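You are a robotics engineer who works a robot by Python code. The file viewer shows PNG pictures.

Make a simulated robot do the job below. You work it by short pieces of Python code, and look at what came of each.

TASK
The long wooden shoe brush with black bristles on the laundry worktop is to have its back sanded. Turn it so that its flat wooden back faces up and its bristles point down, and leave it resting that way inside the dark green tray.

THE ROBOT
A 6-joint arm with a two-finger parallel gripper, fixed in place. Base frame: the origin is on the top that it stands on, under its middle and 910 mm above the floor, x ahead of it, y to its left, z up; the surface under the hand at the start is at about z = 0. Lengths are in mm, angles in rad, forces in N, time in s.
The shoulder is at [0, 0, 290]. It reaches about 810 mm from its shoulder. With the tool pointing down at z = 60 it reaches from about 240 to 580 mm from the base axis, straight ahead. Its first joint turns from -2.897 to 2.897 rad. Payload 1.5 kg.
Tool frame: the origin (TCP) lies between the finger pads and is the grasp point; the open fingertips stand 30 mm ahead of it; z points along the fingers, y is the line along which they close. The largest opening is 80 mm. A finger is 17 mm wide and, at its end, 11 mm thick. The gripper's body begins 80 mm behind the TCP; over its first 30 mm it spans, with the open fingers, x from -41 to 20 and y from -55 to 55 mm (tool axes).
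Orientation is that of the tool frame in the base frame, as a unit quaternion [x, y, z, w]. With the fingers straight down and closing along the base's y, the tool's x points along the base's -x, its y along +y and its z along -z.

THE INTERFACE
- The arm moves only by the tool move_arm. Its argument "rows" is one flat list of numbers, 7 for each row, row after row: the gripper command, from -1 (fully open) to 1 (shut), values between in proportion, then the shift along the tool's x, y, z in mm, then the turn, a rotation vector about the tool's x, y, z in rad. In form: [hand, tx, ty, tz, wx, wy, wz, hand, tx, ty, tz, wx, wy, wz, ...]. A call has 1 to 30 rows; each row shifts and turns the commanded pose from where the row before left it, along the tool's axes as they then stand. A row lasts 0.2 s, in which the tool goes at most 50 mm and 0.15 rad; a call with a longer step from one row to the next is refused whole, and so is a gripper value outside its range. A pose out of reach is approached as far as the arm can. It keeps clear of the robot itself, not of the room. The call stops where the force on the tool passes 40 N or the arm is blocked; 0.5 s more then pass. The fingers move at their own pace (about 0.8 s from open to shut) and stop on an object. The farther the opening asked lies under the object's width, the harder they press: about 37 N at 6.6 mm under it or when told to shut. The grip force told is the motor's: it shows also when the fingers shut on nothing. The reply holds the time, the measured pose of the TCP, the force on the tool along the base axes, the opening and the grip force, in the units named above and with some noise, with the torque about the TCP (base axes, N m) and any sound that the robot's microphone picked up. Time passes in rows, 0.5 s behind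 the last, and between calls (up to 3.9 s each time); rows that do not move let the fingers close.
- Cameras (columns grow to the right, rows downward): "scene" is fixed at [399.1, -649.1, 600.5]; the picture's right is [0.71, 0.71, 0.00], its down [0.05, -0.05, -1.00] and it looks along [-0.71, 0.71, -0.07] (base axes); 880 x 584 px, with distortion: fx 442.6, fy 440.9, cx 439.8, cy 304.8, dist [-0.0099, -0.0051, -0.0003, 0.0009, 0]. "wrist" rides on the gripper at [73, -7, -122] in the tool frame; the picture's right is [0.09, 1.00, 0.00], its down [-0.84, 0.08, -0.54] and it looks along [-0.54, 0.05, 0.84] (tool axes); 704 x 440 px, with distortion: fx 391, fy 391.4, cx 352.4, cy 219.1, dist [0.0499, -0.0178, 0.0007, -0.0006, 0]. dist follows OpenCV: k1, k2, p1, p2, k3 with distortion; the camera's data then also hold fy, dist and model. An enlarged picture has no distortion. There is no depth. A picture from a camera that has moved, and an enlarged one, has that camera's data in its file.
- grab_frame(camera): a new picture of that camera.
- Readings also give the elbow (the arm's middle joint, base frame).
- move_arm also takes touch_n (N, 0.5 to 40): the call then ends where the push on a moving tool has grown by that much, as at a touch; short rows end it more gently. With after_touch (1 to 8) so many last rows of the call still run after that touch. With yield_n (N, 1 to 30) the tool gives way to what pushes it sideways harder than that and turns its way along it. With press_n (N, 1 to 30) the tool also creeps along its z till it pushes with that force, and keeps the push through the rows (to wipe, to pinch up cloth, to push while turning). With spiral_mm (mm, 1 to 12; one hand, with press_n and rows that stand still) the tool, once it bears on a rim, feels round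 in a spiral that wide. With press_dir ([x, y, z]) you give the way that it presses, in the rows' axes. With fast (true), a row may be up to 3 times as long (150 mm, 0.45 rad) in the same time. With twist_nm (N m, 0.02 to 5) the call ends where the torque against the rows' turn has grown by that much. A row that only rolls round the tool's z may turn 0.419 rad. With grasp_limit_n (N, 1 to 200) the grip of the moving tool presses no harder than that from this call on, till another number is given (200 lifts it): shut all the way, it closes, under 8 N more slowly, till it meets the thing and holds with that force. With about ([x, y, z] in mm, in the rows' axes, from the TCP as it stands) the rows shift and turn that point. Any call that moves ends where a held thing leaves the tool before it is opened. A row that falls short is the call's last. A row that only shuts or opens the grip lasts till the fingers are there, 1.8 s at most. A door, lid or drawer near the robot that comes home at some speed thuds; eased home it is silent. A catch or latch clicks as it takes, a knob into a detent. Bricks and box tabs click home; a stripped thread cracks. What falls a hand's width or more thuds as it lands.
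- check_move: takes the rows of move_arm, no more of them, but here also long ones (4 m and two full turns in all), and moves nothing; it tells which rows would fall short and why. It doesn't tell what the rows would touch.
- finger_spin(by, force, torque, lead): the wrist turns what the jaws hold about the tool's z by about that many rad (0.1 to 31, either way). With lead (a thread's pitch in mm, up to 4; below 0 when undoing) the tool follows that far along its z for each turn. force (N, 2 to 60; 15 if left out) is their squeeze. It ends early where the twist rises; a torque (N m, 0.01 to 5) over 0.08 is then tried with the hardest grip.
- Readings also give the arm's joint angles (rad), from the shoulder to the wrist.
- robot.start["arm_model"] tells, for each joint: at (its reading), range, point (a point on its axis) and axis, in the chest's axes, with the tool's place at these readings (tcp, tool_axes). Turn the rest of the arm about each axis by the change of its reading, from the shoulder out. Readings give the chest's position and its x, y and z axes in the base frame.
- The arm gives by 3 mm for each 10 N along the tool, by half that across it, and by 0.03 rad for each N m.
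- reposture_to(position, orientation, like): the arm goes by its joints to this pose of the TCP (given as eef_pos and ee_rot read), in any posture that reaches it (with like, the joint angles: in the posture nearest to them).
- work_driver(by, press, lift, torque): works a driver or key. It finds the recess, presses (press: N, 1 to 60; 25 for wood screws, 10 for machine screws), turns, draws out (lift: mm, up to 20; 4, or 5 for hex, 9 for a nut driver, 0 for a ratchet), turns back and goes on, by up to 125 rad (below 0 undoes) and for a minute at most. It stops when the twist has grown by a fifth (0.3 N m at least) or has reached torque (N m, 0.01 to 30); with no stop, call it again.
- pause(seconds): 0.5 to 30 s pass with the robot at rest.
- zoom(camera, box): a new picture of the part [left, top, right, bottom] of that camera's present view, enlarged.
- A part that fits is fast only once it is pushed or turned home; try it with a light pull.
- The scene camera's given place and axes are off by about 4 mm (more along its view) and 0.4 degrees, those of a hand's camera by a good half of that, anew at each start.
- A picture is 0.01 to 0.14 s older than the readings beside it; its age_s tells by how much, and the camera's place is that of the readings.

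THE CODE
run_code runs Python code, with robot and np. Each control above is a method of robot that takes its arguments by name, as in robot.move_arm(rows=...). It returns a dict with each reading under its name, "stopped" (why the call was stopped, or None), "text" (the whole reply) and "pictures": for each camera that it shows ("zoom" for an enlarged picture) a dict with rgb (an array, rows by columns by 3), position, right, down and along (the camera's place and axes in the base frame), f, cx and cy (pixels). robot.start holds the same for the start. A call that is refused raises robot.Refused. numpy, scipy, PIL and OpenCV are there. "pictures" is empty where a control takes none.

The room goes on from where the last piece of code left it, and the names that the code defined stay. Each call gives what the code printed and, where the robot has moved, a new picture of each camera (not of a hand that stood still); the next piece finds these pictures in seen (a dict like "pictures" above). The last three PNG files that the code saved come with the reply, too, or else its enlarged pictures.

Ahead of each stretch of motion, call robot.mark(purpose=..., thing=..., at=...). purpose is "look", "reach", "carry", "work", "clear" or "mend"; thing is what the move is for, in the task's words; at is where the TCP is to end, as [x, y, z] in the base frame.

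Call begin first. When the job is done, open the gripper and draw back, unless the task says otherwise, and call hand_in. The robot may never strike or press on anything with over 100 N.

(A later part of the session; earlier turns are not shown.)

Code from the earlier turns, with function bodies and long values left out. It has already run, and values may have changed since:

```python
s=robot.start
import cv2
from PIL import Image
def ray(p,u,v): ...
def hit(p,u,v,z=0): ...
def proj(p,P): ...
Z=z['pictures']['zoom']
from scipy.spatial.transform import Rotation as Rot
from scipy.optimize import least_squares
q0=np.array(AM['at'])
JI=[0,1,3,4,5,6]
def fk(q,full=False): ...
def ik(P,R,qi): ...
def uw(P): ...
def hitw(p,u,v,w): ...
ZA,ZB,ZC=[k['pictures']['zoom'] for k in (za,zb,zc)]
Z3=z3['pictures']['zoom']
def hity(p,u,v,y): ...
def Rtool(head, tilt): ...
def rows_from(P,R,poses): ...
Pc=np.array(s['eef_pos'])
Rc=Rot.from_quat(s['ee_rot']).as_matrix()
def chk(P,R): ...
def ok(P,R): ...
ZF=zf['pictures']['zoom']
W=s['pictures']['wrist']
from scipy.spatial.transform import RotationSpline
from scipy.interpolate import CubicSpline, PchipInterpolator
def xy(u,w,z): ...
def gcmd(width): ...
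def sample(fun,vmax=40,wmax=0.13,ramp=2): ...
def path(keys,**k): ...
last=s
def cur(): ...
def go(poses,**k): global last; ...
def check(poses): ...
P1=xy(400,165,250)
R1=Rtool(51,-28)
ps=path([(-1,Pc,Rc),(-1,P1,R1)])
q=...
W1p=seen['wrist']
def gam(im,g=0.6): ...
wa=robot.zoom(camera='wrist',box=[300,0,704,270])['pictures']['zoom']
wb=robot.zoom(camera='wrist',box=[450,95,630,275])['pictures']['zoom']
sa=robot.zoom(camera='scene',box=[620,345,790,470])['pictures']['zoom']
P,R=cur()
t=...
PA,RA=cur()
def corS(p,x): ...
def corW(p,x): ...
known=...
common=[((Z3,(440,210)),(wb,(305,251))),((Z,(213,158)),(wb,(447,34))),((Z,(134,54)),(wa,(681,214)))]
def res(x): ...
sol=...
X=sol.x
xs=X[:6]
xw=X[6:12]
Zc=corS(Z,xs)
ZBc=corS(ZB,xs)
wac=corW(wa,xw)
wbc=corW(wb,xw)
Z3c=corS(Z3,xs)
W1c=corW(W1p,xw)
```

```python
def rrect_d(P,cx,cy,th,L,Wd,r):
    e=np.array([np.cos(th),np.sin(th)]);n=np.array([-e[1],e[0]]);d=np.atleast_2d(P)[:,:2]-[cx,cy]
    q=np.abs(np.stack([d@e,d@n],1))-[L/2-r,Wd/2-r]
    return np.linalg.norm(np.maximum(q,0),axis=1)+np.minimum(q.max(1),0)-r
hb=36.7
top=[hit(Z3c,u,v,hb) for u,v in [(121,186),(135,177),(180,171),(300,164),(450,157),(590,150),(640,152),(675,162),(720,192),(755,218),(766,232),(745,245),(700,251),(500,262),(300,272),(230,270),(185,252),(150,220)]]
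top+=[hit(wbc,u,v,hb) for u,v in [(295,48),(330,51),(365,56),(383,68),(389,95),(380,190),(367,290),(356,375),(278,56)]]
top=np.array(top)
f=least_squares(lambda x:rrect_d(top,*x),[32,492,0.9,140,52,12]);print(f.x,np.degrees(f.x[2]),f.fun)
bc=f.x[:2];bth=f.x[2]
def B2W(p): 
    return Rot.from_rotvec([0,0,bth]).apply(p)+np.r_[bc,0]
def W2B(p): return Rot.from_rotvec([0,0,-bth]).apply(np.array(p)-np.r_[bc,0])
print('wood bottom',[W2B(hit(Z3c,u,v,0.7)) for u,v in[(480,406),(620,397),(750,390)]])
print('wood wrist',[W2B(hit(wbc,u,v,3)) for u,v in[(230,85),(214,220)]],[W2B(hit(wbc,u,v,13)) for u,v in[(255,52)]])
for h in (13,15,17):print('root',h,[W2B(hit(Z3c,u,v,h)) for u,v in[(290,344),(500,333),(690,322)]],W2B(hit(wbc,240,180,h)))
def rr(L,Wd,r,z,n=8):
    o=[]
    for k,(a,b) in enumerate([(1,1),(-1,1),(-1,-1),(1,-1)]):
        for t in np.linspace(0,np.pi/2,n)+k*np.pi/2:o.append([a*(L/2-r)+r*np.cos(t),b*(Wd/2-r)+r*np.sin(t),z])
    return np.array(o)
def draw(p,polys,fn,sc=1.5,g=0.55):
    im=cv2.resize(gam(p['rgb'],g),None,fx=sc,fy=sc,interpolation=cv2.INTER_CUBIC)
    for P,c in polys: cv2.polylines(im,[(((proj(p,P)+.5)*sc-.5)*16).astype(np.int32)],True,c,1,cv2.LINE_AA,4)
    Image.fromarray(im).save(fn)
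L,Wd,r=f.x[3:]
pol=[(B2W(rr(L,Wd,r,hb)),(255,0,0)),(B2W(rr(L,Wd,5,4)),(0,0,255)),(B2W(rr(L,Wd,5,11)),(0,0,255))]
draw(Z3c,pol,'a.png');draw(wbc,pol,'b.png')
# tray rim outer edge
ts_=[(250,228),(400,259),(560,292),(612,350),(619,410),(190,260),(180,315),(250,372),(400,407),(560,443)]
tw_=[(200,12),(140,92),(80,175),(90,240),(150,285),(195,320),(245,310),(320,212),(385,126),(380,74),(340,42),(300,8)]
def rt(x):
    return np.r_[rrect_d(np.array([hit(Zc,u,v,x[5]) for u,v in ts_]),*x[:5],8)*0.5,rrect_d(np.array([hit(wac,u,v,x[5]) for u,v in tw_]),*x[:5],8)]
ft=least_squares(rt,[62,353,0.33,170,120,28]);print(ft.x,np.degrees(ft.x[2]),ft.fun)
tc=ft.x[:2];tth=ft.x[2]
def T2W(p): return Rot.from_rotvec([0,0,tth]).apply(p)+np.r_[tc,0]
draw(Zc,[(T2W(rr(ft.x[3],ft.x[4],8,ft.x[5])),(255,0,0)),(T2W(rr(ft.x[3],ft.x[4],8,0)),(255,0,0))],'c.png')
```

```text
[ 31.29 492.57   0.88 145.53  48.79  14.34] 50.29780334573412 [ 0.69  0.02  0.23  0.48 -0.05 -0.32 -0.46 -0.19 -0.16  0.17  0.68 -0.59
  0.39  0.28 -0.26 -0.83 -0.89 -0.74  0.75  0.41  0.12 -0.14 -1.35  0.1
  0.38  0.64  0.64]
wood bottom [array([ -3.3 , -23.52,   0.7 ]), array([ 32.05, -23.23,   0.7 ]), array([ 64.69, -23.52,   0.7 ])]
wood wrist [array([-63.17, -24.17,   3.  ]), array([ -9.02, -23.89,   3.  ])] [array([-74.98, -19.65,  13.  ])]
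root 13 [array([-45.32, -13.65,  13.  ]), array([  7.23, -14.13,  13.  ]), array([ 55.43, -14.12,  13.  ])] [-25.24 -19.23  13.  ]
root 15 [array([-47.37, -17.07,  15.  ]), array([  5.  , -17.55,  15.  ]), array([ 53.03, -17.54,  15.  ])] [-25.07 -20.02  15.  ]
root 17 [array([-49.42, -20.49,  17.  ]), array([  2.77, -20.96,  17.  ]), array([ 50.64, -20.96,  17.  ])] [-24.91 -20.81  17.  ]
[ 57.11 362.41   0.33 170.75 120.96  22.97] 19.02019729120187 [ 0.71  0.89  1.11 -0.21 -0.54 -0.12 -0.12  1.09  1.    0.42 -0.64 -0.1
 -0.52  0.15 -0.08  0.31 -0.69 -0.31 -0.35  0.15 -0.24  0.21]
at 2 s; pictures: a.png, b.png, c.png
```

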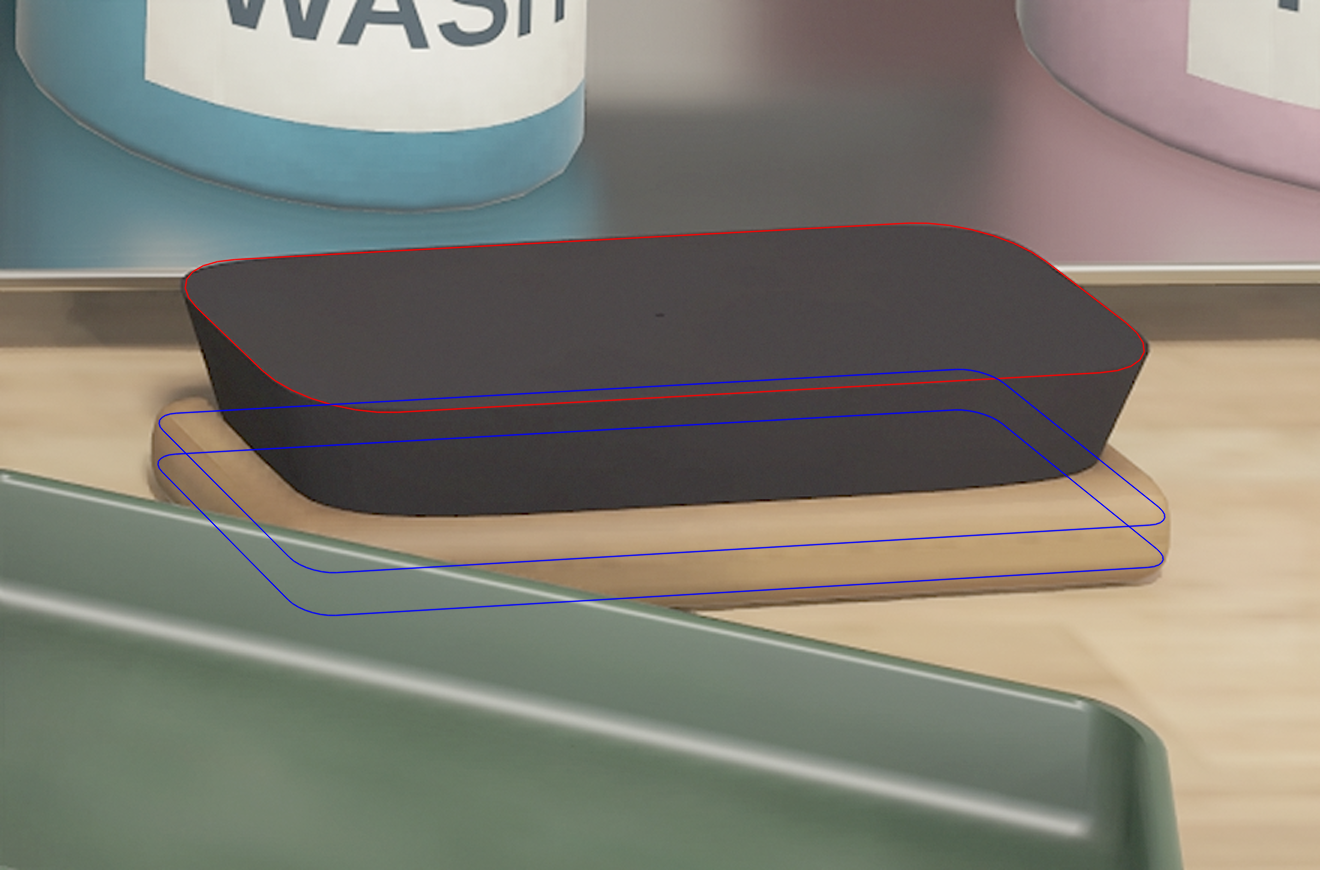

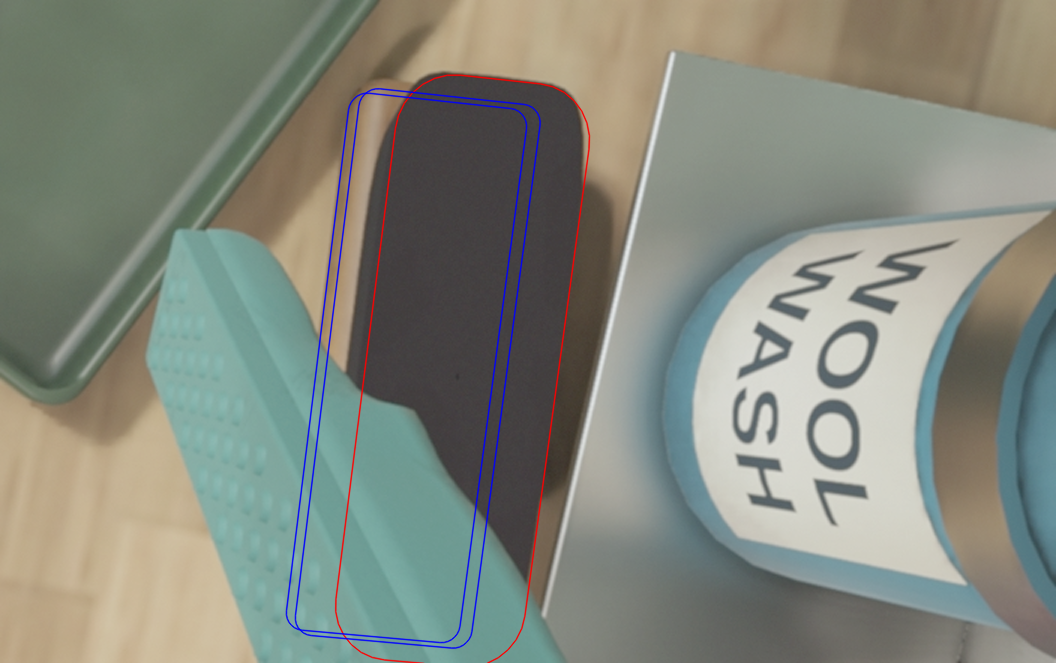

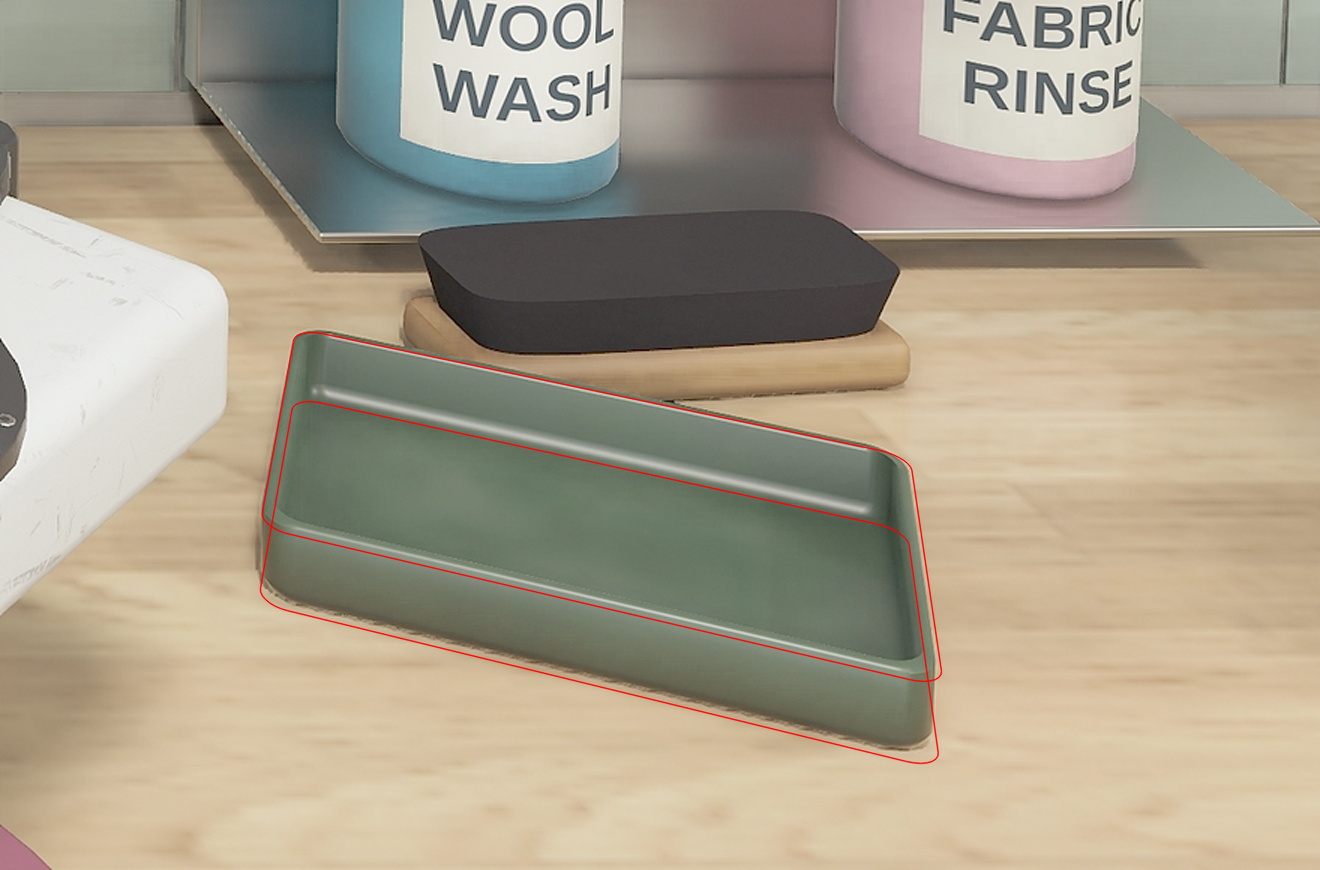

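```python
hd=np.degrees(bth)
def Rg(tilt,lean,head=None):
    # lean: about tool x, wrist toward the room
    return Rtool(hd if head is None else head,tilt)@Rot.from_rotvec([-np.radians(lean),0,0]).as_matrix()
def seg(a,b,n=25): return np.linspace(a,b,n)
OB=np.vstack([np.vstack([seg(xy(u,431,277),xy(u,291,277)),seg(xy(u,291,277),xy(u,291,263),5)]) for u in(358.5,538.5)])
def dseg(Pn,a,b):
    t=np.clip((Pn-a)@(b-a)/((b-a)@(b-a)),0,1);return np.linalg.norm(Pn-a-t[:,None]*(b-a),axis=1).min()
def clear(q):
    p,r,pts=fk(q,True)
    return dict(fore=dseg(OB,pts[4],pts[5])-28-5,wrist=np.linalg.norm(OB-pts[5],axis=1).min()-42-5,hand=dseg(OB,pts[5],p-110*r[:,2])-38-5,cam=dseg(OB,p+r@[78,-7,-145],p+r@[30,-5,-155])-22-5)
qn=np.array(last['joint angles'])
for sg in (0,-25,-45):
  for sw in (85,100,112):
    for lean in (5,7,9,11):
        tilt=-np.degrees(np.arcsin((sw-sg)/243));R=Rg(tilt,lean);G=B2W([sg,0,14]);P=G-18*R[:,2]
        q,e=ik(P,R,qn);pts=fk(q,True)[2]
        print(sg,sw,lean,round(tilt),'J1',round(-np.degrees(q[0]),1),q[3:],round(e,1),uw(pts[5]).round(),{k:round(v) for k,v in clear(q).items()})
```

```text
0 85 5 -20 J1 79.4 [ 0.82 -0.22  1.6  -0.04] 0.0 [457. 313. 241.] {'fore': 7, 'wrist': 41, 'hand': 45, 'cam': 44}
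0 85 7 -20 J1 78.7 [ 0.87 -0.17  1.55 -0.05] 0.0 [457. 304. 240.] {'fore': 13, 'wrist': 39, 'hand': 43, 'cam': 44}
0 85 9 -20 J1 77.9 [ 0.91 -0.12  1.51 -0.06] 0.0 [458. 296. 239.] {'fore': 18, 'wrist': 38, 'hand': 42, 'cam': 45}
0 85 11 -20 J1 77.1 [ 0.95 -0.07  1.47 -0.08] 0.0 [458. 288. 237.] {'fore': 24, 'wrist': 38, 'hand': 42, 'cam': 46}
0 100 5 -24 J1 78.7 [ 0.64 -0.28  1.79 -0.12] 0.0 [472. 314. 235.] {'fore': 11, 'wrist': 29, 'hand': 33, 'cam': 44}
0 100 7 -24 J1 77.9 [ 0.7  -0.23  1.73 -0.11] 0.0 [472. 306. 234.] {'fore': 17, 'wrist': 27, 'hand': 31, 'cam': 44}
0 100 9 -24 J1 77.2 [ 0.76 -0.17  1.68 -0.12] 0.0 [472. 297. 233.] {'fore': 23, 'wrist': 26, 'hand': 30, 'cam': 45}
0 100 11 -24 J1 76.4 [ 0.81 -0.12  1.63 -0.12] 0.0 [472. 289. 231.] {'fore': 29, 'wrist': 26, 'hand': 30, 'cam': 46}
0 112 5 -27 J1 78.1 [ 0.4  -0.38  2.02 -0.2 ] 0.0 [484. 315. 229.] {'fore': 15, 'wrist': 22, 'hand': 26, 'cam': 47}
0 112 7 -27 J1 77.4 [ 0.51 -0.3   1.92 -0.18] 0.0 [484. 307. 228.] {'fore': 21, 'wrist': 20, 'hand': 24, 'cam': 46}
0 112 9 -27 J1 76.7 [ 0.59 -0.23  1.85 -0.17] 0.0 [484. 298. 227.] {'fore': 27, 'wrist': 19, 'hand': 23, 'cam': 47}
0 112 11 -27 J1 75.9 [ 0.66 -0.18  1.78 -0.17] 0.0 [484. 290. 226.] {'fore': 32, 'wrist': 19, 'hand': 23, 'cam': 48}
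-25 85 5 -27 J1 79.4 [ 0.81 -0.22  1.71 -0.1 ] 0.0 [457. 313. 230.] {'fore': 5, 'wrist': 44, 'hand': 48, 'cam': 44}
-25 85 7 -27 J1 78.7 [ 0.86 -0.17  1.67 -0.1 ] 0.0 [457. 304. 229.] {'fore': 11, 'wrist': 42, 'hand': 46, 'cam': 44}
-25 85 9 -27 J1 77.9 [ 0.9  -0.12  1.62 -0.11] 0.0 [457. 296. 228.] {'fore': 17, 'wrist': 42, 'hand': 46, 'cam': 44}
-25 85 11 -27 J1 77.2 [ 0.94 -0.08  1.58 -0.12] 0.0 [457. 288. 227.] {'fore': 23, 'wrist': 42, 'hand': 46, 'cam': 46}
-25 100 5 -31 J1 78.7 [ 0.62 -0.29  1.92 -0.17] 0.0 [472. 314. 222.] {'fore': 10, 'wrist': 35, 'hand': 39, 'cam': 45}
-25 100 7 -31 J1 77.9 [ 0.69 -0.24  1.86 -0.17] 0.0 [472. 306. 221.] {'fore': 16, 'wrist': 33, 'hand': 37, 'cam': 44}
-25 100 9 -31 J1 77.2 [ 0.74 -0.18  1.8  -0.16] 0.0 [472. 297. 220.] {'fore': 22, 'wrist': 33, 'hand': 37, 'cam': 45}
-25 100 11 -31 J1 76.5 [ 0.8  -0.13  1.75 -0.17] 0.0 [472. 289. 219.] {'fore': 28, 'wrist': 33, 'hand': 37, 'cam': 46}
-25 112 5 -34 J1 78.1 [ 0.32 -0.43  2.21 -0.29] 0.0 [483. 315. 214.] {'fore': 16, 'wrist': 31, 'hand': 35, 'cam': 47}
-25 112 7 -34 J1 77.4 [ 0.47 -0.33  2.07 -0.24] 0.0 [484. 307. 213.] {'fore': 21, 'wrist': 29, 'hand': 33, 'cam': 47}
-25 112 9 -34 J1 76.7 [ 0.57 -0.26  1.99 -0.22] 0.0 [484. 298. 212.] {'fore': 26, 'wrist': 28, 'hand': 32, 'cam': 48}
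-25 112 11 -34 J1 75.9 [ 0.64 -0.19  1.92 -0.21] 0.0 [484. 290. 211.] {'fore': 32, 'wrist': 29, 'hand': 33, 'cam': 49}
-45 85 5 -32 J1 79.4 [ 0.8  -0.23  1.81 -0.14] 0.0 [457. 313. 218.] {'fore': 4, 'wrist': 49, 'hand': 53, 'cam': 45}
-45 85 7 -32 J1 78.7 [ 0.84 -0.18  1.76 -0.14] 0.0 [457. 304. 218.] {'fore': 10, 'wrist': 47, 'hand': 51, 'cam': 45}
-45 85 9 -32 J1 77.9 [ 0.89 -0.13  1.72 -0.15] 0.0 [457. 296. 217.] {'fore': 16, 'wrist': 47, 'hand': 51, 'cam': 46}
-45 85 11 -32 J1 77.2 [ 0.93 -0.08  1.68 -0.15] 0.0 [457. 288. 215.] {'fore': 22, 'wrist': 47, 'hand': 51, 'cam': 47}
-45 100 5 -37 J1 78.7 [ 0.59 -0.31  2.04 -0.23] 0.0 [471. 314. 208.] {'fore': 10, 'wrist': 43, 'hand': 47, 'cam': 47}
-45 100 7 -37 J1 77.9 [ 0.66 -0.25  1.97 -0.21] 0.0 [472. 306. 208.] {'fore': 16, 'wrist': 41, 'hand': 45, 'cam': 47}
-45 100 9 -37 J1 77.2 [ 0.72 -0.2   1.91 -0.21] 0.0 [472. 297. 207.] {'fore': 22, 'wrist': 41, 'hand': 45, 'cam': 47}
-45 100 11 -37 J1 76.5 [ 0.78 -0.14  1.86 -0.2 ] 0.0 [472. 289. 205.] {'fore': 28, 'wrist': 41, 'hand': 45, 'cam': 48}
-45 112 5 -40 J1 78.1 [ 0.21 -0.51  2.41 -0.39] 0.8 [482. 315. 199.] {'fore': 24, 'wrist': 41, 'hand': 45, 'cam': 50}
-45 112 7 -40 J1 77.4 [ 0.41 -0.37  2.22 -0.31] 0.0 [484. 307. 198.] {'fore': 24, 'wrist': 40, 'hand': 44, 'cam': 50}
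-45 112 9 -40 J1 76.7 [ 0.52 -0.28  2.12 -0.28] 0.0 [484. 298. 197.] {'fore': 28, 'wrist': 39, 'hand': 43, 'cam': 51}
-45 112 11 -40 J1 76.0 [ 0.61 -0.22  2.04 -0.26] 0.0 [483. 290. 196.] {'fore': 33, 'wrist': 40, 'hand': 44, 'cam': 52}
at 2 s; pictures: none, as the robot has not moved
```

```python
RG_=Rg(-31,8)
tipG=B2W([-25,0,11]); 
upv=np.cross([np.cos(bth),np.sin(bth),0],RG_[:,1]);upv/=np.linalg.norm(upv)
# centre the jaws on the brush at mid height
mid=B2W([-25+8*np.tan(np.radians(31)),0,19]);tipG=tipG+RG_[:,1]*((mid-tipG)@RG_[:,1])
PG=tipG-30*RG_[:,2];PH=PG+upv*44
print(upv,PG,PH,uw(PH))
def body(p,r,w):
    pts=[[x,y,zz] for x in(-8.5,8.5) for y in(-w/2-11,-w/2,w/2,w/2+11) for zz in(30,)]
    return p+np.array(pts)@r.T
BOX=np.array([[x,y,zz] for x in(-41,-10,20) for y in(-55,-25,0,25,55) for zz in(-80,-105,-128)])
def show(ps,q):
    for g,p,r in ps:
        q,e=ik(p,r,q);pts=fk(q,True)[2];c=clear(q)
        c['box']=np.linalg.norm((p+BOX@r.T)[:,None]-OB[None],axis=2).min()-5
        print(uw(p).round(),q[JI],round(e,1),'el',uw(pts[3]).round(),'wr',uw(pts[5]).round(),'tipz',round(body(p,r,40*(1-g))[:,2].min()),{k:round(v) for k,v in c.items() if v<60})
    return q
P,R=cur()
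ps=path([(-1,P,R),(gcmd(66),xy(368,255,125),Rg(-30,7)),(gcmd(60),PH,RG_)],vmax=35)
show(ps,qn);print(check(ps+[(gcmd(60),PG,RG_)]))
```

```text
[ 0.09 -0.08  0.99] [ 27.37 483.33  36.62] [ 31.42 479.97  80.3 ] [361.61 317.17  80.3 ]
[397. 171. 239.] [-1.13  0.9   0.84 -0.79  2.4  -0.66] 0.0 el [238.  85. 454.] wr [503. 180. 437.] tipz 208 {}
[392. 181. 220.] [-1.14  0.89  0.91 -0.67  2.27 -0.56] 0.0 el [237.  88. 454.] wr [498. 186. 418.] tipz 188 {}
[384. 198. 192.] [-1.16  0.91  0.98 -0.54  2.13 -0.46] 0.0 el [238.  95. 450.] wr [493. 196. 389.] tipz 159 {'box': 54}
[378. 218. 166.] [-1.19  0.95  1.01 -0.44  2.02 -0.38] 0.0 el [240. 103. 441.] wr [489. 209. 362.] tipz 132 {'box': 42}
[372. 239. 141.] [-1.22  1.    1.01 -0.36  1.94 -0.32] 0.0 el [243. 113. 428.] wr [485. 225. 336.] tipz 107 {'wrist': 56, 'hand': 51, 'cam': 54, 'box': 45}
[366. 262. 118.] [-1.26  1.06  0.98 -0.3   1.89 -0.27] 0.0 el [246. 125. 411.] wr [481. 245. 311.] tipz 83 {'fore': 49, 'wrist': 35, 'hand': 39, 'cam': 28, 'box': 54}
[363. 289.  98.] [-1.3   1.14  0.89 -0.27  1.89 -0.23] 0.0 el [249. 140. 387.] wr [479. 269. 290.] tipz 63 {'fore': 32, 'wrist': 18, 'hand': 22, 'cam': 4}
[362. 308.  86.] [-1.33  1.21  0.79 -0.27  1.92 -0.21] 0.0 el [250. 150. 367.] wr [479. 287. 277.] tipz 51 {'fore': 27, 'wrist': 13, 'hand': 17, 'cam': -6}
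[362. 317.  80.] [-1.34  1.25  0.73 -0.27  1.95 -0.2 ] 0.0 el [250. 155. 355.] wr [479. 297. 271.] tipz 46 {'fore': 27, 'wrist': 13, 'hand': 17, 'cam': -3}
every row is in reach
at 2 s; pictures: scene, wrist
```

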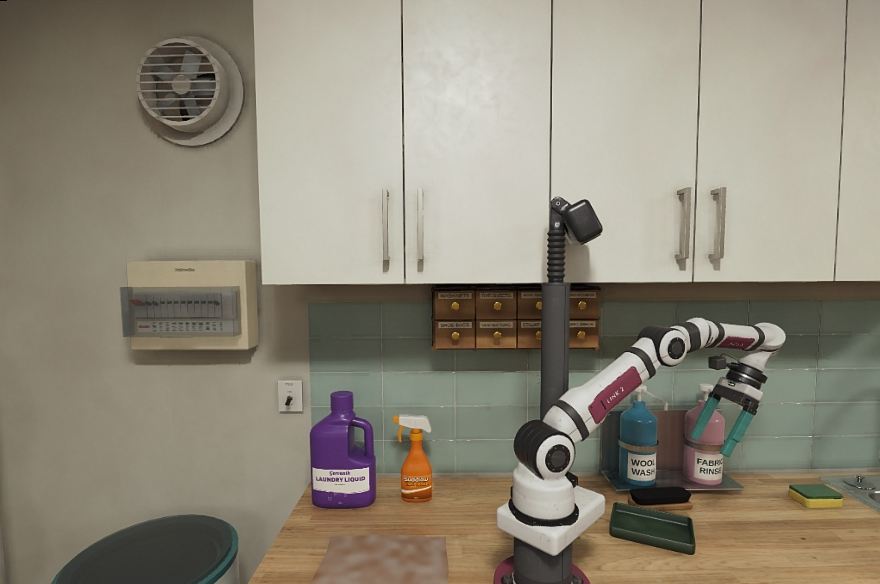

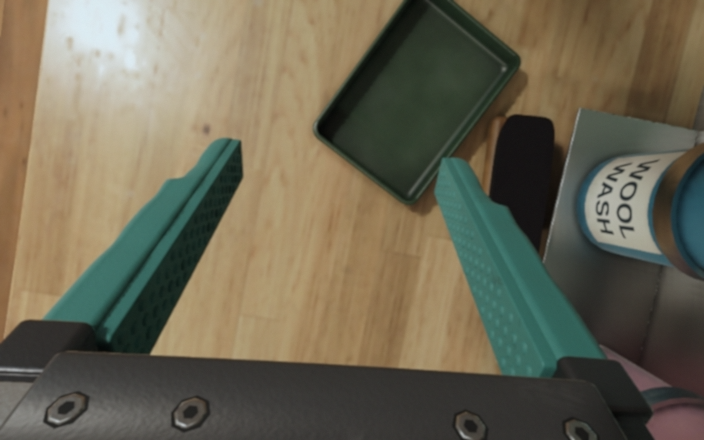

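```python
def poseQ(sq,nq,zq,tilt,lean,w=60):
    R=Rg(tilt,lean);return (gcmd(w),B2W([sq,nq,zq])-R@np.array([0,w/2,30]),R)
print(W2B(PG+RG_@[0,30,30]),W2B(PG+RG_@[0,-30,30]))
KH=poseQ(-23,31,50,-31,18);KG=poseQ(-23,31,14.7,-31,8)
P,R=cur()
ps=path([(-1,P,R),(gcmd(64),xy(366,255,115),Rg(-30,14)),KH],vmax=35)
q=show(ps,qn)
ps2=[poseQ(-23,31,50-35.3*t,-31,18-10*t) for t in np.linspace(0,1,6)[1:]]
show(ps2,q);print(check(ps+ps2))
```

```text
[-22.76  30.99  14.73] [-27.06 -28.42   7.58]
[397. 170. 239.] [-1.13  0.89  0.84 -0.78  2.4  -0.66] 0.0 el [238.  84. 455.] wr [503. 178. 438.] tipz 208 {}
[392. 178. 221.] [-1.13  0.89  0.92 -0.66  2.26 -0.57] 0.0 el [237.  85. 456.] wr [499. 180. 419.] tipz 189 {}
[386. 193. 195.] [-1.14  0.89  1.01 -0.51  2.11 -0.46] 0.0 el [237.  88. 454.] wr [495. 183. 392.] tipz 161 {}
[379. 209. 170.] [-1.15  0.92  1.06 -0.38  1.98 -0.39] 0.0 el [239.  92. 449.] wr [490. 188. 365.] tipz 134 {'box': 51}
[374. 228. 146.] [-1.17  0.95  1.1  -0.27  1.87 -0.34] 0.0 el [242.  98. 441.] wr [486. 196. 339.] tipz 109 {'box': 48}
[368. 247. 123.] [-1.19  0.99  1.11 -0.18  1.78 -0.3 ] 0.0 el [246. 105. 430.] wr [481. 206. 313.] tipz 85 {'hand': 59, 'cam': 58, 'box': 51}
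[363. 269. 102.] [-1.22  1.04  1.1  -0.1   1.72 -0.27] 0.0 el [249. 115. 416.] wr [477. 220. 290.] tipz 63 {'wrist': 47, 'hand': 51, 'cam': 41, 'box': 58}
[360. 293.  83.] [-1.25  1.11  1.05 -0.05  1.69 -0.24] 0.0 el [252. 126. 398.] wr [475. 239. 269.] tipz 44 {'fore': 49, 'wrist': 35, 'hand': 39, 'cam': 25}
[359. 310.  72.] [-1.27  1.15  0.99 -0.02  1.68 -0.22] 0.0 el [253. 134. 384.] wr [475. 252. 256.] tipz 32 {'fore': 42, 'wrist': 28, 'hand': 32, 'cam': 20}
[358. 318.  67.] [-1.29  1.18  0.96 -0.    1.68 -0.2 ] 0.0 el [253. 138. 377.] wr [474. 259. 250.] tipz 27 {'fore': 40, 'wrist': 26, 'hand': 30, 'cam': 20}
[359. 319.  61.] [-1.3   1.21  0.91 -0.05  1.71 -0.19] 0.0 el [254. 143. 368.] wr [475. 267. 246.] tipz 22 {'fore': 37, 'wrist': 23, 'hand': 27, 'cam': 22}
[359. 320.  55.] [-1.31  1.24  0.86 -0.09  1.75 -0.19] 0.0 el [254. 147. 358.] wr [476. 276. 242.] tipz 17 {'fore': 35, 'wrist': 21, 'hand': 25, 'cam': 24}
[360. 321.  49.] [-1.32  1.28  0.8  -0.14  1.79 -0.18] 0.0 el [254. 152. 347.] wr [477. 284. 237.] tipz 12 {'fore': 34, 'wrist': 20, 'hand': 24, 'cam': 28}
[360. 321.  43.] [-1.34  1.32  0.73 -0.19  1.84 -0.18] 0.0 el [254. 156. 335.] wr [478. 293. 233.] tipz 7 {'fore': 28, 'wrist': 21, 'hand': 25, 'cam': 33}
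[361. 322.  37.] [-1.35  1.37  0.65 -0.24  1.89 -0.18] 0.0 el [254. 160. 322.] wr [478. 302. 228.] tipz 2 {'fore': 22, 'wrist': 24, 'hand': 28, 'cam': 38}
every row is in reach
at 2 s; pictures: scene, wrist
```

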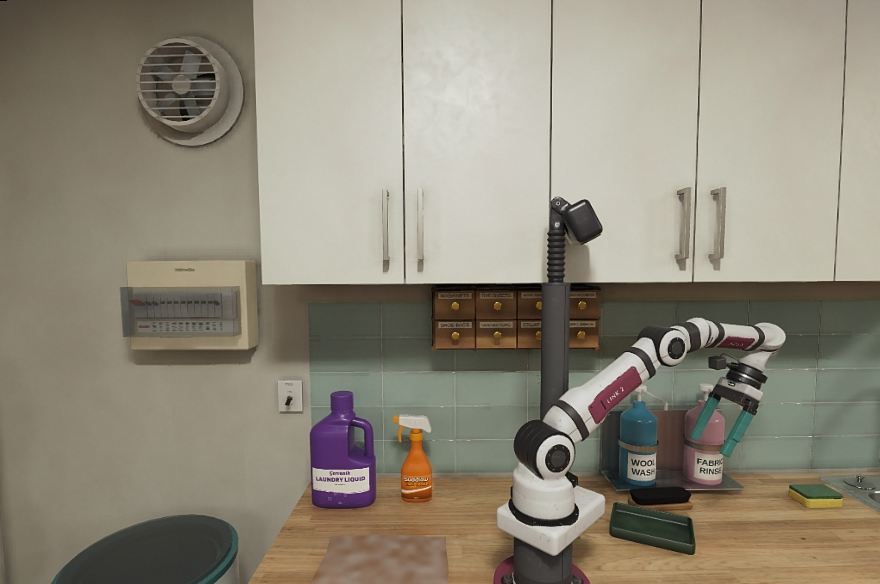

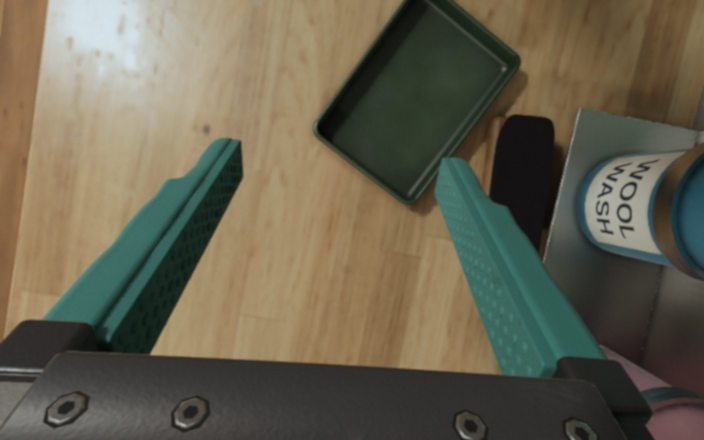

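```python
KH=poseQ(-23,31,51,-31,18,68)
P,R=cur()
ps=path([(-1,P,R),(gcmd(68),xy(366,253,115),Rg(-30,14)),KH],vmax=33)
robot.mark(purpose='reach',thing='shoe brush',at=[float(v) for v in KH[1]])
r2=go(ps);print(KH[1])
W2p=r2['pictures']['wrist']
def brushpolys(F,L=148,Wd=50):
    return [(F(rr(L-2,Wd-1,14,hb)),(255,0,0)),(F(rr(L,Wd,4,4)),(0,0,255)),(F(rr(L,Wd,4,12.5)),(0,0,255))]
shelf=[(np.array([xy(278.4,368.5,21.3),xy(450,369.8,21.3)]),(255,255,0))]
draw(corW(W2p,xw),brushpolys(B2W)+shelf,'a.png',sc=2,g=0.7)
sb=robot.zoom(camera='scene',box=[590,370,790,540])['pictures']['zoom'];Image.fromarray(sb['rgb']).save('b.png')
```

```text
clock: 4.9
eef_pos: [31.4, 473.4, 68.2]
ee_rot: [-0.365, 0.879, 0.024, -0.305]
contact_force: [-0.4, -0.2, 0.1]
ft_torque: [0.02, 0.01, 0.01]
grip_width: 67.9
finger_force: 0.0
joint angles: [-1.278, 1.166, 0.0, 0.991, -0.002, 1.677, -0.213]
elbow: [83.3, 272.7, 382.0]
joints allow a turn about the tool's z of: [3.142, -2.793]
chest position: [0.0, 0.3, 290.8]
chest axes: [[1.0, 0.0, 0.0], [0.0, 1.0, 0.0], [0.0, 0.0, 1.0]]
[ 30.69 475.24  66.45]
Traceback (most recent call last):
  File "code15", line 7, in <module>
    W2p=r2['pictures']['wrist']
        ~~~~~~~~~~~~~~^^^^^^^^^
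KeyError: 'wrist'
at 5 s; pictures: scene, wrist
```

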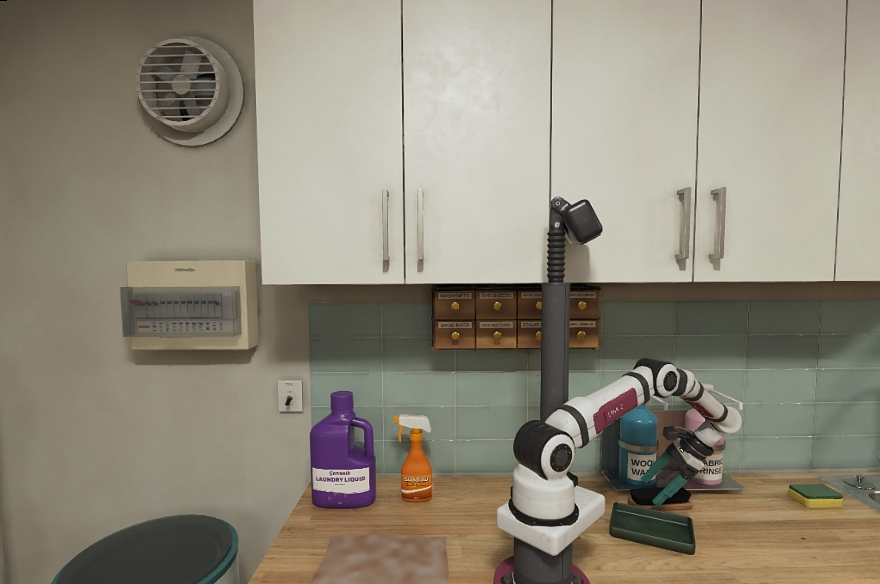

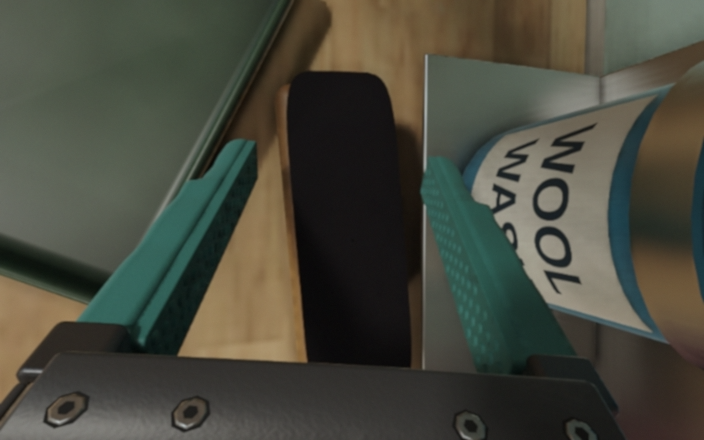

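```python
W2p=seen['wrist']
gf=robot.grab_frame(camera='wrist');print(gf['text'])
def brushpolys(F,L=148,Wd=50):
    return [(F(rr(L-2,Wd-1,14,hb)),(255,0,0)),(F(rr(L,Wd,4,4)),(0,0,255)),(F(rr(L,Wd,4,12.5)),(0,0,255))]
shelf=[(np.array([xy(278.4,368.5,21.3),xy(450,369.8,21.3)]),(255,255,0))]
P,R=cur()
print(W2p['position'],P+R@[73,-7,-122], RA.T@(W1p['position']-PA),Rc.T@(W['position']-Pc))
def tips(P,R,w): return [(P+np.array([[8.5,sg*w/2,30],[-8.5,sg*w/2,30],[-8.5,sg*(w/2+11),30],[8.5,sg*(w/2+11),30]])@R.T,(255,0,255)) for sg in(1,-1)]
draw(corW(W2p,xw),brushpolys(B2W)+shelf+tips(P,R,68),'a.png',sc=2,g=0.6)
sb=robot.zoom(camera='scene',box=[590,370,790,540])['pictures']['zoom'];draw(corS(sb,xs),tips(P,R,68),'b.png',g=0.8)
```

```text
taken
[ 61.6 442.9 202.5] [ 63.43 442.37 203.38] [  73.92   -6.76 -121.64] [  74.09   -5.7  -122.51]
at 5 s; pictures: a.png, b.png
```

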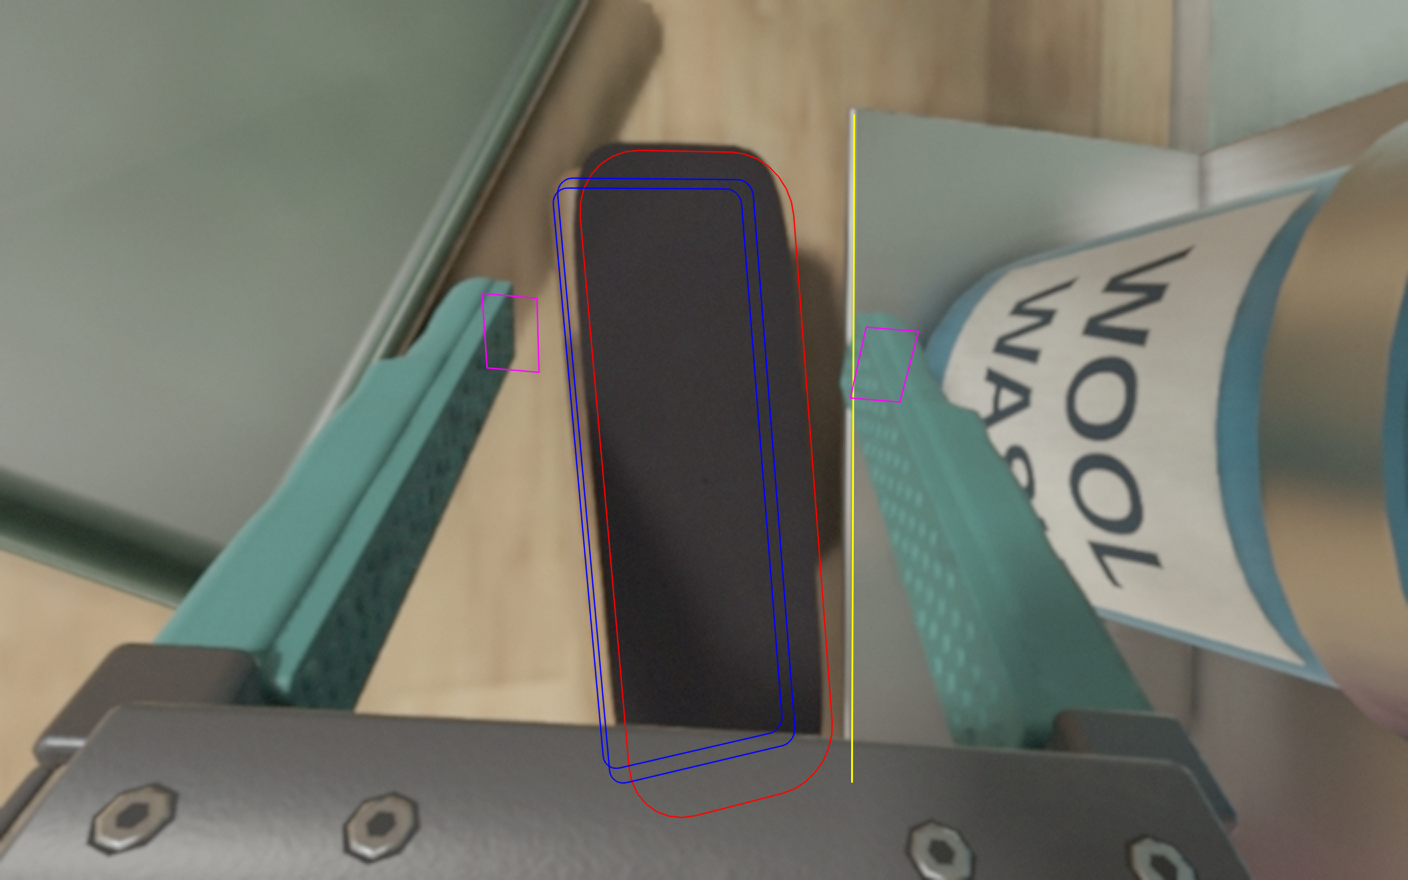

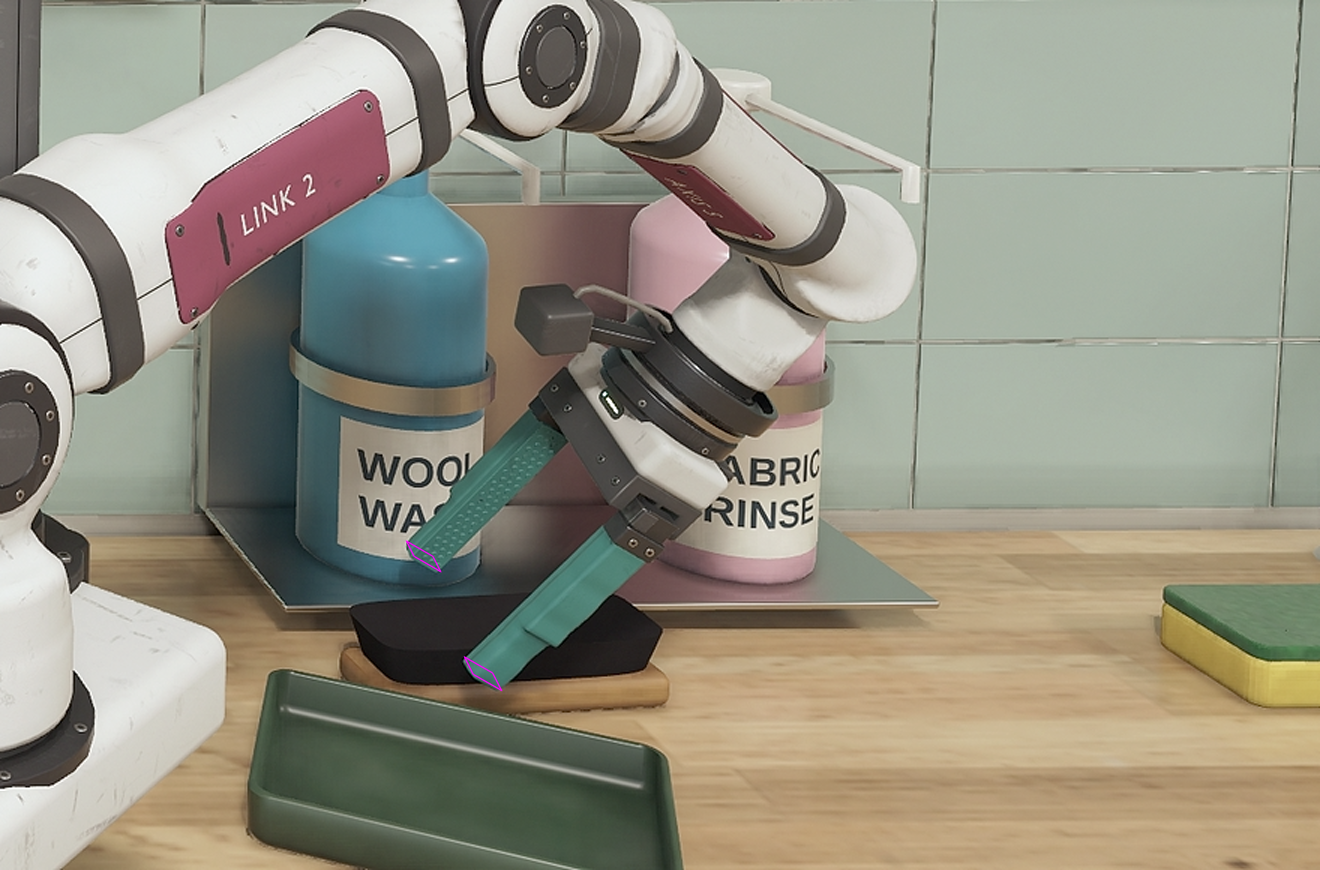

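```python
PB,RB=cur()
def totool(p,P,R):
    o=dict(p);o['position']=R.T@(p['position']-P)
    for k in('right','down','along'):o[k]=R.T@p[k]
    return o
cs=[totool(W,Pc,Rc),totool(W1p,PA,RA),totool(W2p,PB,RB),totool(gf['pictures']['wrist'],PB,RB)]
for c in cs: print(c['position'],c['along']*100,c['right']*100)
CT=dict(cs[0])
for k in('position','right','down','along'):CT[k]=np.mean([c[k] for c in cs[:3]],0)
wz=robot.zoom(camera='wrist',box=[200,40,480,260])['pictures']['zoom']
im=cv2.resize(gam(wz['rgb'],0.5),None,fx=2,fy=2,interpolation=cv2.INTER_CUBIC);Image.fromarray(im).save('a.png')
print(wz['position'],W2p['position'],fk(np.array(last['joint angles']))[0])
```

```text
[  74.09   -5.7  -122.51] [-53.98   5.24  84.01] [ 9.56 99.54 -0.06]
[  73.92   -6.76 -121.64] [-53.85   4.9   84.12] [ 9.16 99.58  0.05]
[  73.2    -5.69 -120.37] [-53.91   4.77  84.08] [ 9.19 99.58  0.25]
[  73.2    -5.69 -120.37] [-53.91   4.77  84.08] [ 9.19 99.58  0.25]
[ 61.6 442.9 202.5] [ 61.6 442.9 202.5] [ 30.48 473.48  67.89]
at 5 s; pictures: a.png
```

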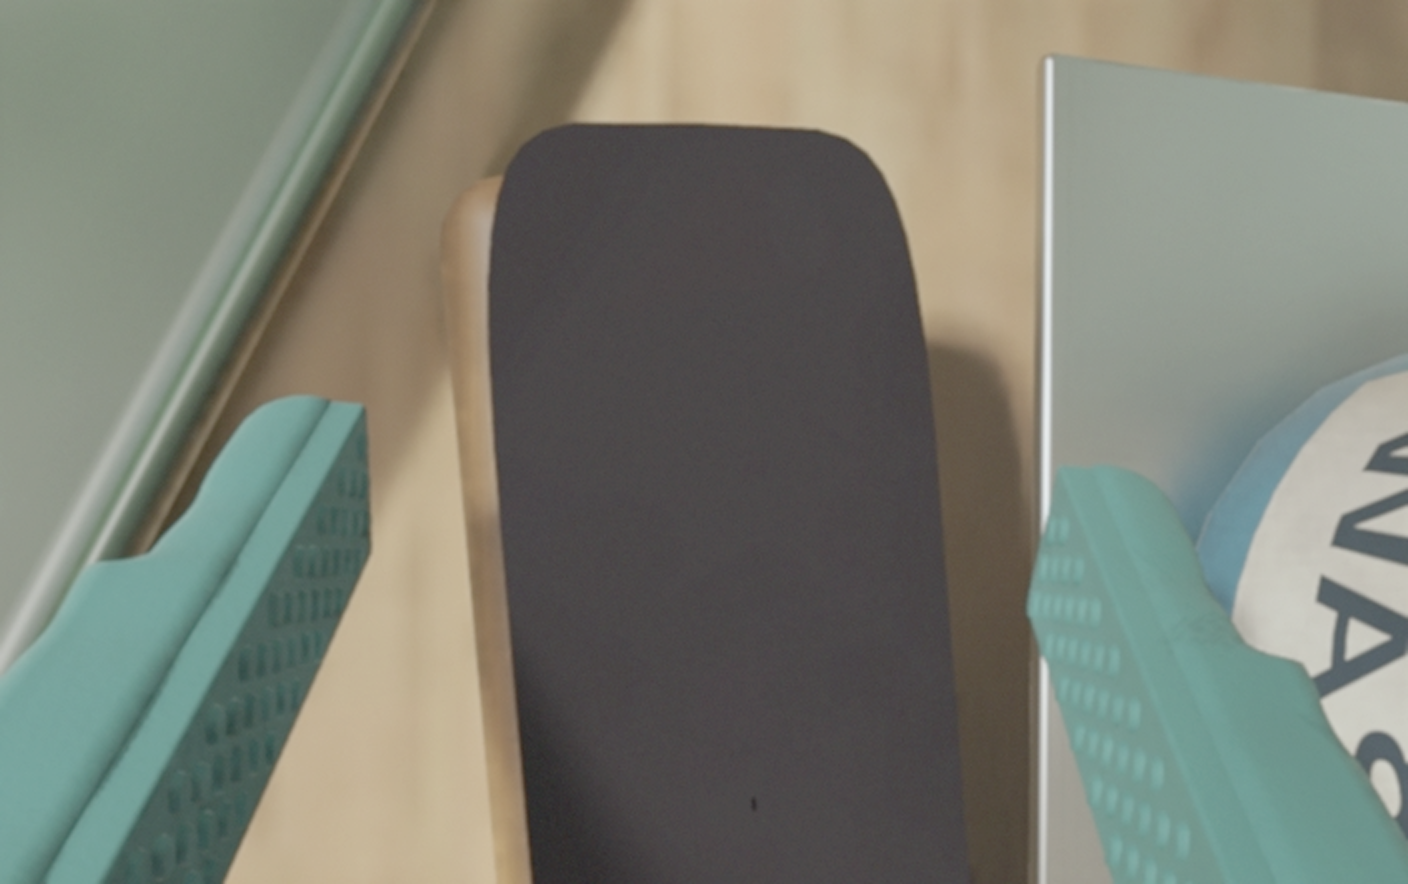

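```python
def h2(p): return ((p[0]+.5)/2-.5,(p[1]+.5)/2-.5)
wzT=dict(wz)
for k in('position','right','down','along'):wzT[k]=CT[k]
ftip=[([8.5,-1],h2((363,404))),([-8.5,-1],h2((370,551))),([8.5,1],h2((1060,466))),([-8.5,1],h2((1027,610)))]
extra=[h2((754,804)),h2((1046,55))]
def res2(x):
    r=list(res(x[:21]))
    for (a,sg),px in ftip: r+=list((proj(corW(wzT,x[6:12]),[a,sg*(34+x[21]),30+x[22]])[0]-px)/wz['f']/0.003)
    r+=[x[21]/1,x[22]/1]
    for i,px in enumerate(extra): r+=list((proj(corW(wz,x[6:12]),x[12+3*i:15+3*i])[0]-px)/wz['f']/0.003)
    r+=list((proj(corW(W2p,x[6:12]),x[18:21])[0]-(601,77))/391/0.004)
    return np.array(r)
sol=least_squares(res2,np.r_[X,0,0],x_scale=np.r_[[1]*3,[.002]*3,[1]*3,[.002]*3,[1]*11])
X2=sol.x;print(X2[:3],X2[3:6]*1000,X2[6:9],X2[9:12]*1000,X2[21:],sol.fun)
for i in range(3):print(X2[12+3*i:15+3*i],uw(X2[12+3*i:15+3*i]),W2B(X2[12+3*i:15+3*i]))
xs2,xw2=X2[:6],X2[6:12];hb2=X2[14]
wzc=corW(wz,xw2)
for px in[(492,400),(505,560),(530,850),(935,420),(950,620),(968,850),(690,124)]:print(px,W2B(hit(wzc,*h2(px),hb2)))
for px in[(1036,100),(1030,500),(1030,850)]:print('shelf',W2B(hit(wzc,*h2(px),X2[17]-1)))
print('Q now',W2B(PB+RB@[0,34,30]))
```

```text
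[-0.35 -1.43 -3.51] [-8.49  1.28  0.49] [3.71 1.74 3.19] [ 0.76  1.46 -2.37] [1.19 0.21] [-0.09 -0.36 -0.88 -1.21  0.18  0.07  1.61  0.76  1.39  0.19  0.36 -0.59
 -0.54 -0.28 -0.17  0.69  0.29  0.24  0.11  0.03 -0.65  0.2  -0.4  -0.37
  0.23 -0.1   0.18  0.13  0.17  0.2   0.35 -0.01 -0.39 -0.32  0.07 -0.11
 -0.14 -0.6   0.04 -0.28  0.41  0.46  0.34 -0.32  0.1   0.73 -0.21 -0.14
  0.11  0.16  1.19  0.21  0.42  0.    0.16  0.42 -0.78 -0.49]
[ 31.01 495.51  35.85] [372.3  328.45  35.85] [ 2.09  2.1  35.85]
[-64.59 460.48  20.52] [279.93 371.28  20.52] [-85.94  53.27  20.52]
[-142.96  539.41   23.36] [280.33 482.51  23.36] [-75.27 163.98  23.36]
(492, 400) [-42.8  -22.97  35.85]
(505, 560) [-26.26 -23.08  35.85]
(530, 850) [  4.17 -23.14  35.85]
(935, 420) [-39.03  26.99  35.85]
(950, 620) [-16.34  27.04  35.85]
(968, 850) [10.16 27.19 35.85]
(690, 124) [-71.45   0.83  35.85]
shelf [-80.92  51.91  19.52]
shelf [-30.69  47.11  19.52]
shelf [13.85 43.6  19.52]
Q now [-23.93  29.31  52.83]
at 5 s; pictures: none, as the robot has not moved
```

```python
bc=X2[12:14].copy();hb=36.;xs,xw=xs2,xw2
def cur():
    p,r=fk(np.array(last['joint angles']));pm=np.array(last['eef_pos'],float)
    return ((pm+p)/2 if np.linalg.norm(pm-p)<2.5 else pm),Rot.from_quat(last['ee_rot']).as_matrix()
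ps2=[poseQ(-25,28.5+1.2*min(1,3*t),52.5-38*t,-30.5,18-10*t,68-8*t) for t in np.linspace(0,1,9)[1:]]
show(ps2,np.array(last['joint angles']));t=check(ps2);print(t)
if 'every row' in t:
    robot.mark(purpose='reach',thing='shoe brush',at=[float(v) for v in ps2[-1][1]])
    r3=go(ps2,touch_n=5);print(ps2[-1][1])
```

```text
[358. 315.  64.] [-1.29  1.18  0.97 -0.02  1.68 -0.2 ] 0.0 el [253. 139. 377.] wr [473. 261. 250.] tipz 24 {'fore': 40, 'wrist': 26, 'hand': 30, 'cam': 21}
[359. 317.  60.] [-1.3   1.2   0.93 -0.05  1.7  -0.19] 0.0 el [253. 143. 370.] wr [474. 267. 247.] tipz 21 {'fore': 38, 'wrist': 24, 'hand': 28, 'cam': 22}
[359. 318.  56.] [-1.31  1.22  0.89 -0.08  1.72 -0.18] 0.0 el [253. 146. 364.] wr [474. 273. 244.] tipz 18 {'fore': 36, 'wrist': 22, 'hand': 26, 'cam': 23}
[359. 319.  52.] [-1.32  1.25  0.85 -0.11  1.74 -0.18] 0.0 el [253. 149. 357.] wr [475. 279. 241.] tipz 15 {'fore': 35, 'wrist': 21, 'hand': 25, 'cam': 25}
[360. 320.  49.] [-1.32  1.27  0.81 -0.14  1.77 -0.17] 0.0 el [253. 152. 350.] wr [475. 285. 238.] tipz 11 {'fore': 34, 'wrist': 21, 'hand': 25, 'cam': 28}
[360. 321.  45.] [-1.33  1.3   0.77 -0.17  1.8  -0.17] 0.0 el [253. 155. 342.] wr [476. 291. 235.] tipz 8 {'fore': 29, 'wrist': 22, 'hand': 26, 'cam': 31}
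[360. 322.  41.] [-1.34  1.32  0.72 -0.2   1.83 -0.17] 0.0 el [253. 158. 334.] wr [476. 296. 232.] tipz 5 {'fore': 25, 'wrist': 23, 'hand': 27, 'cam': 34}
[361. 323.  36.] [-1.35  1.36  0.67 -0.23  1.87 -0.17] 0.0 el [253. 161. 325.] wr [476. 302. 228.] tipz 2 {'fore': 21, 'wrist': 25, 'hand': 29, 'cam': 38}
every row is in reach
clock: 7.1
eef_pos: [25.6, 485.4, 37.5]
ee_rot: [-0.392, 0.879, -0.05, -0.267]
contact_force: [0.8, 0.3, -0.6]
ft_torque: [-0.01, -0.03, 0.03]
grip_width: 59.0
finger_force: 0.1
joint angles: [-1.353, 1.361, 0.0, 0.653, -0.241, 1.88, -0.175]
elbow: [64.3, 292.8, 323.6]
joints allow a turn about the tool's z of: [3.142, -2.793]
chest position: [0.0, 0.3, 290.8]
chest axes: [[1.0, 0.0, 0.0], [0.0, 1.0, 0.0], [0.0, 0.0, 1.0]]
[ 26.53 483.58  36.5 ]
at 7 s; pictures: scene, wrist
```

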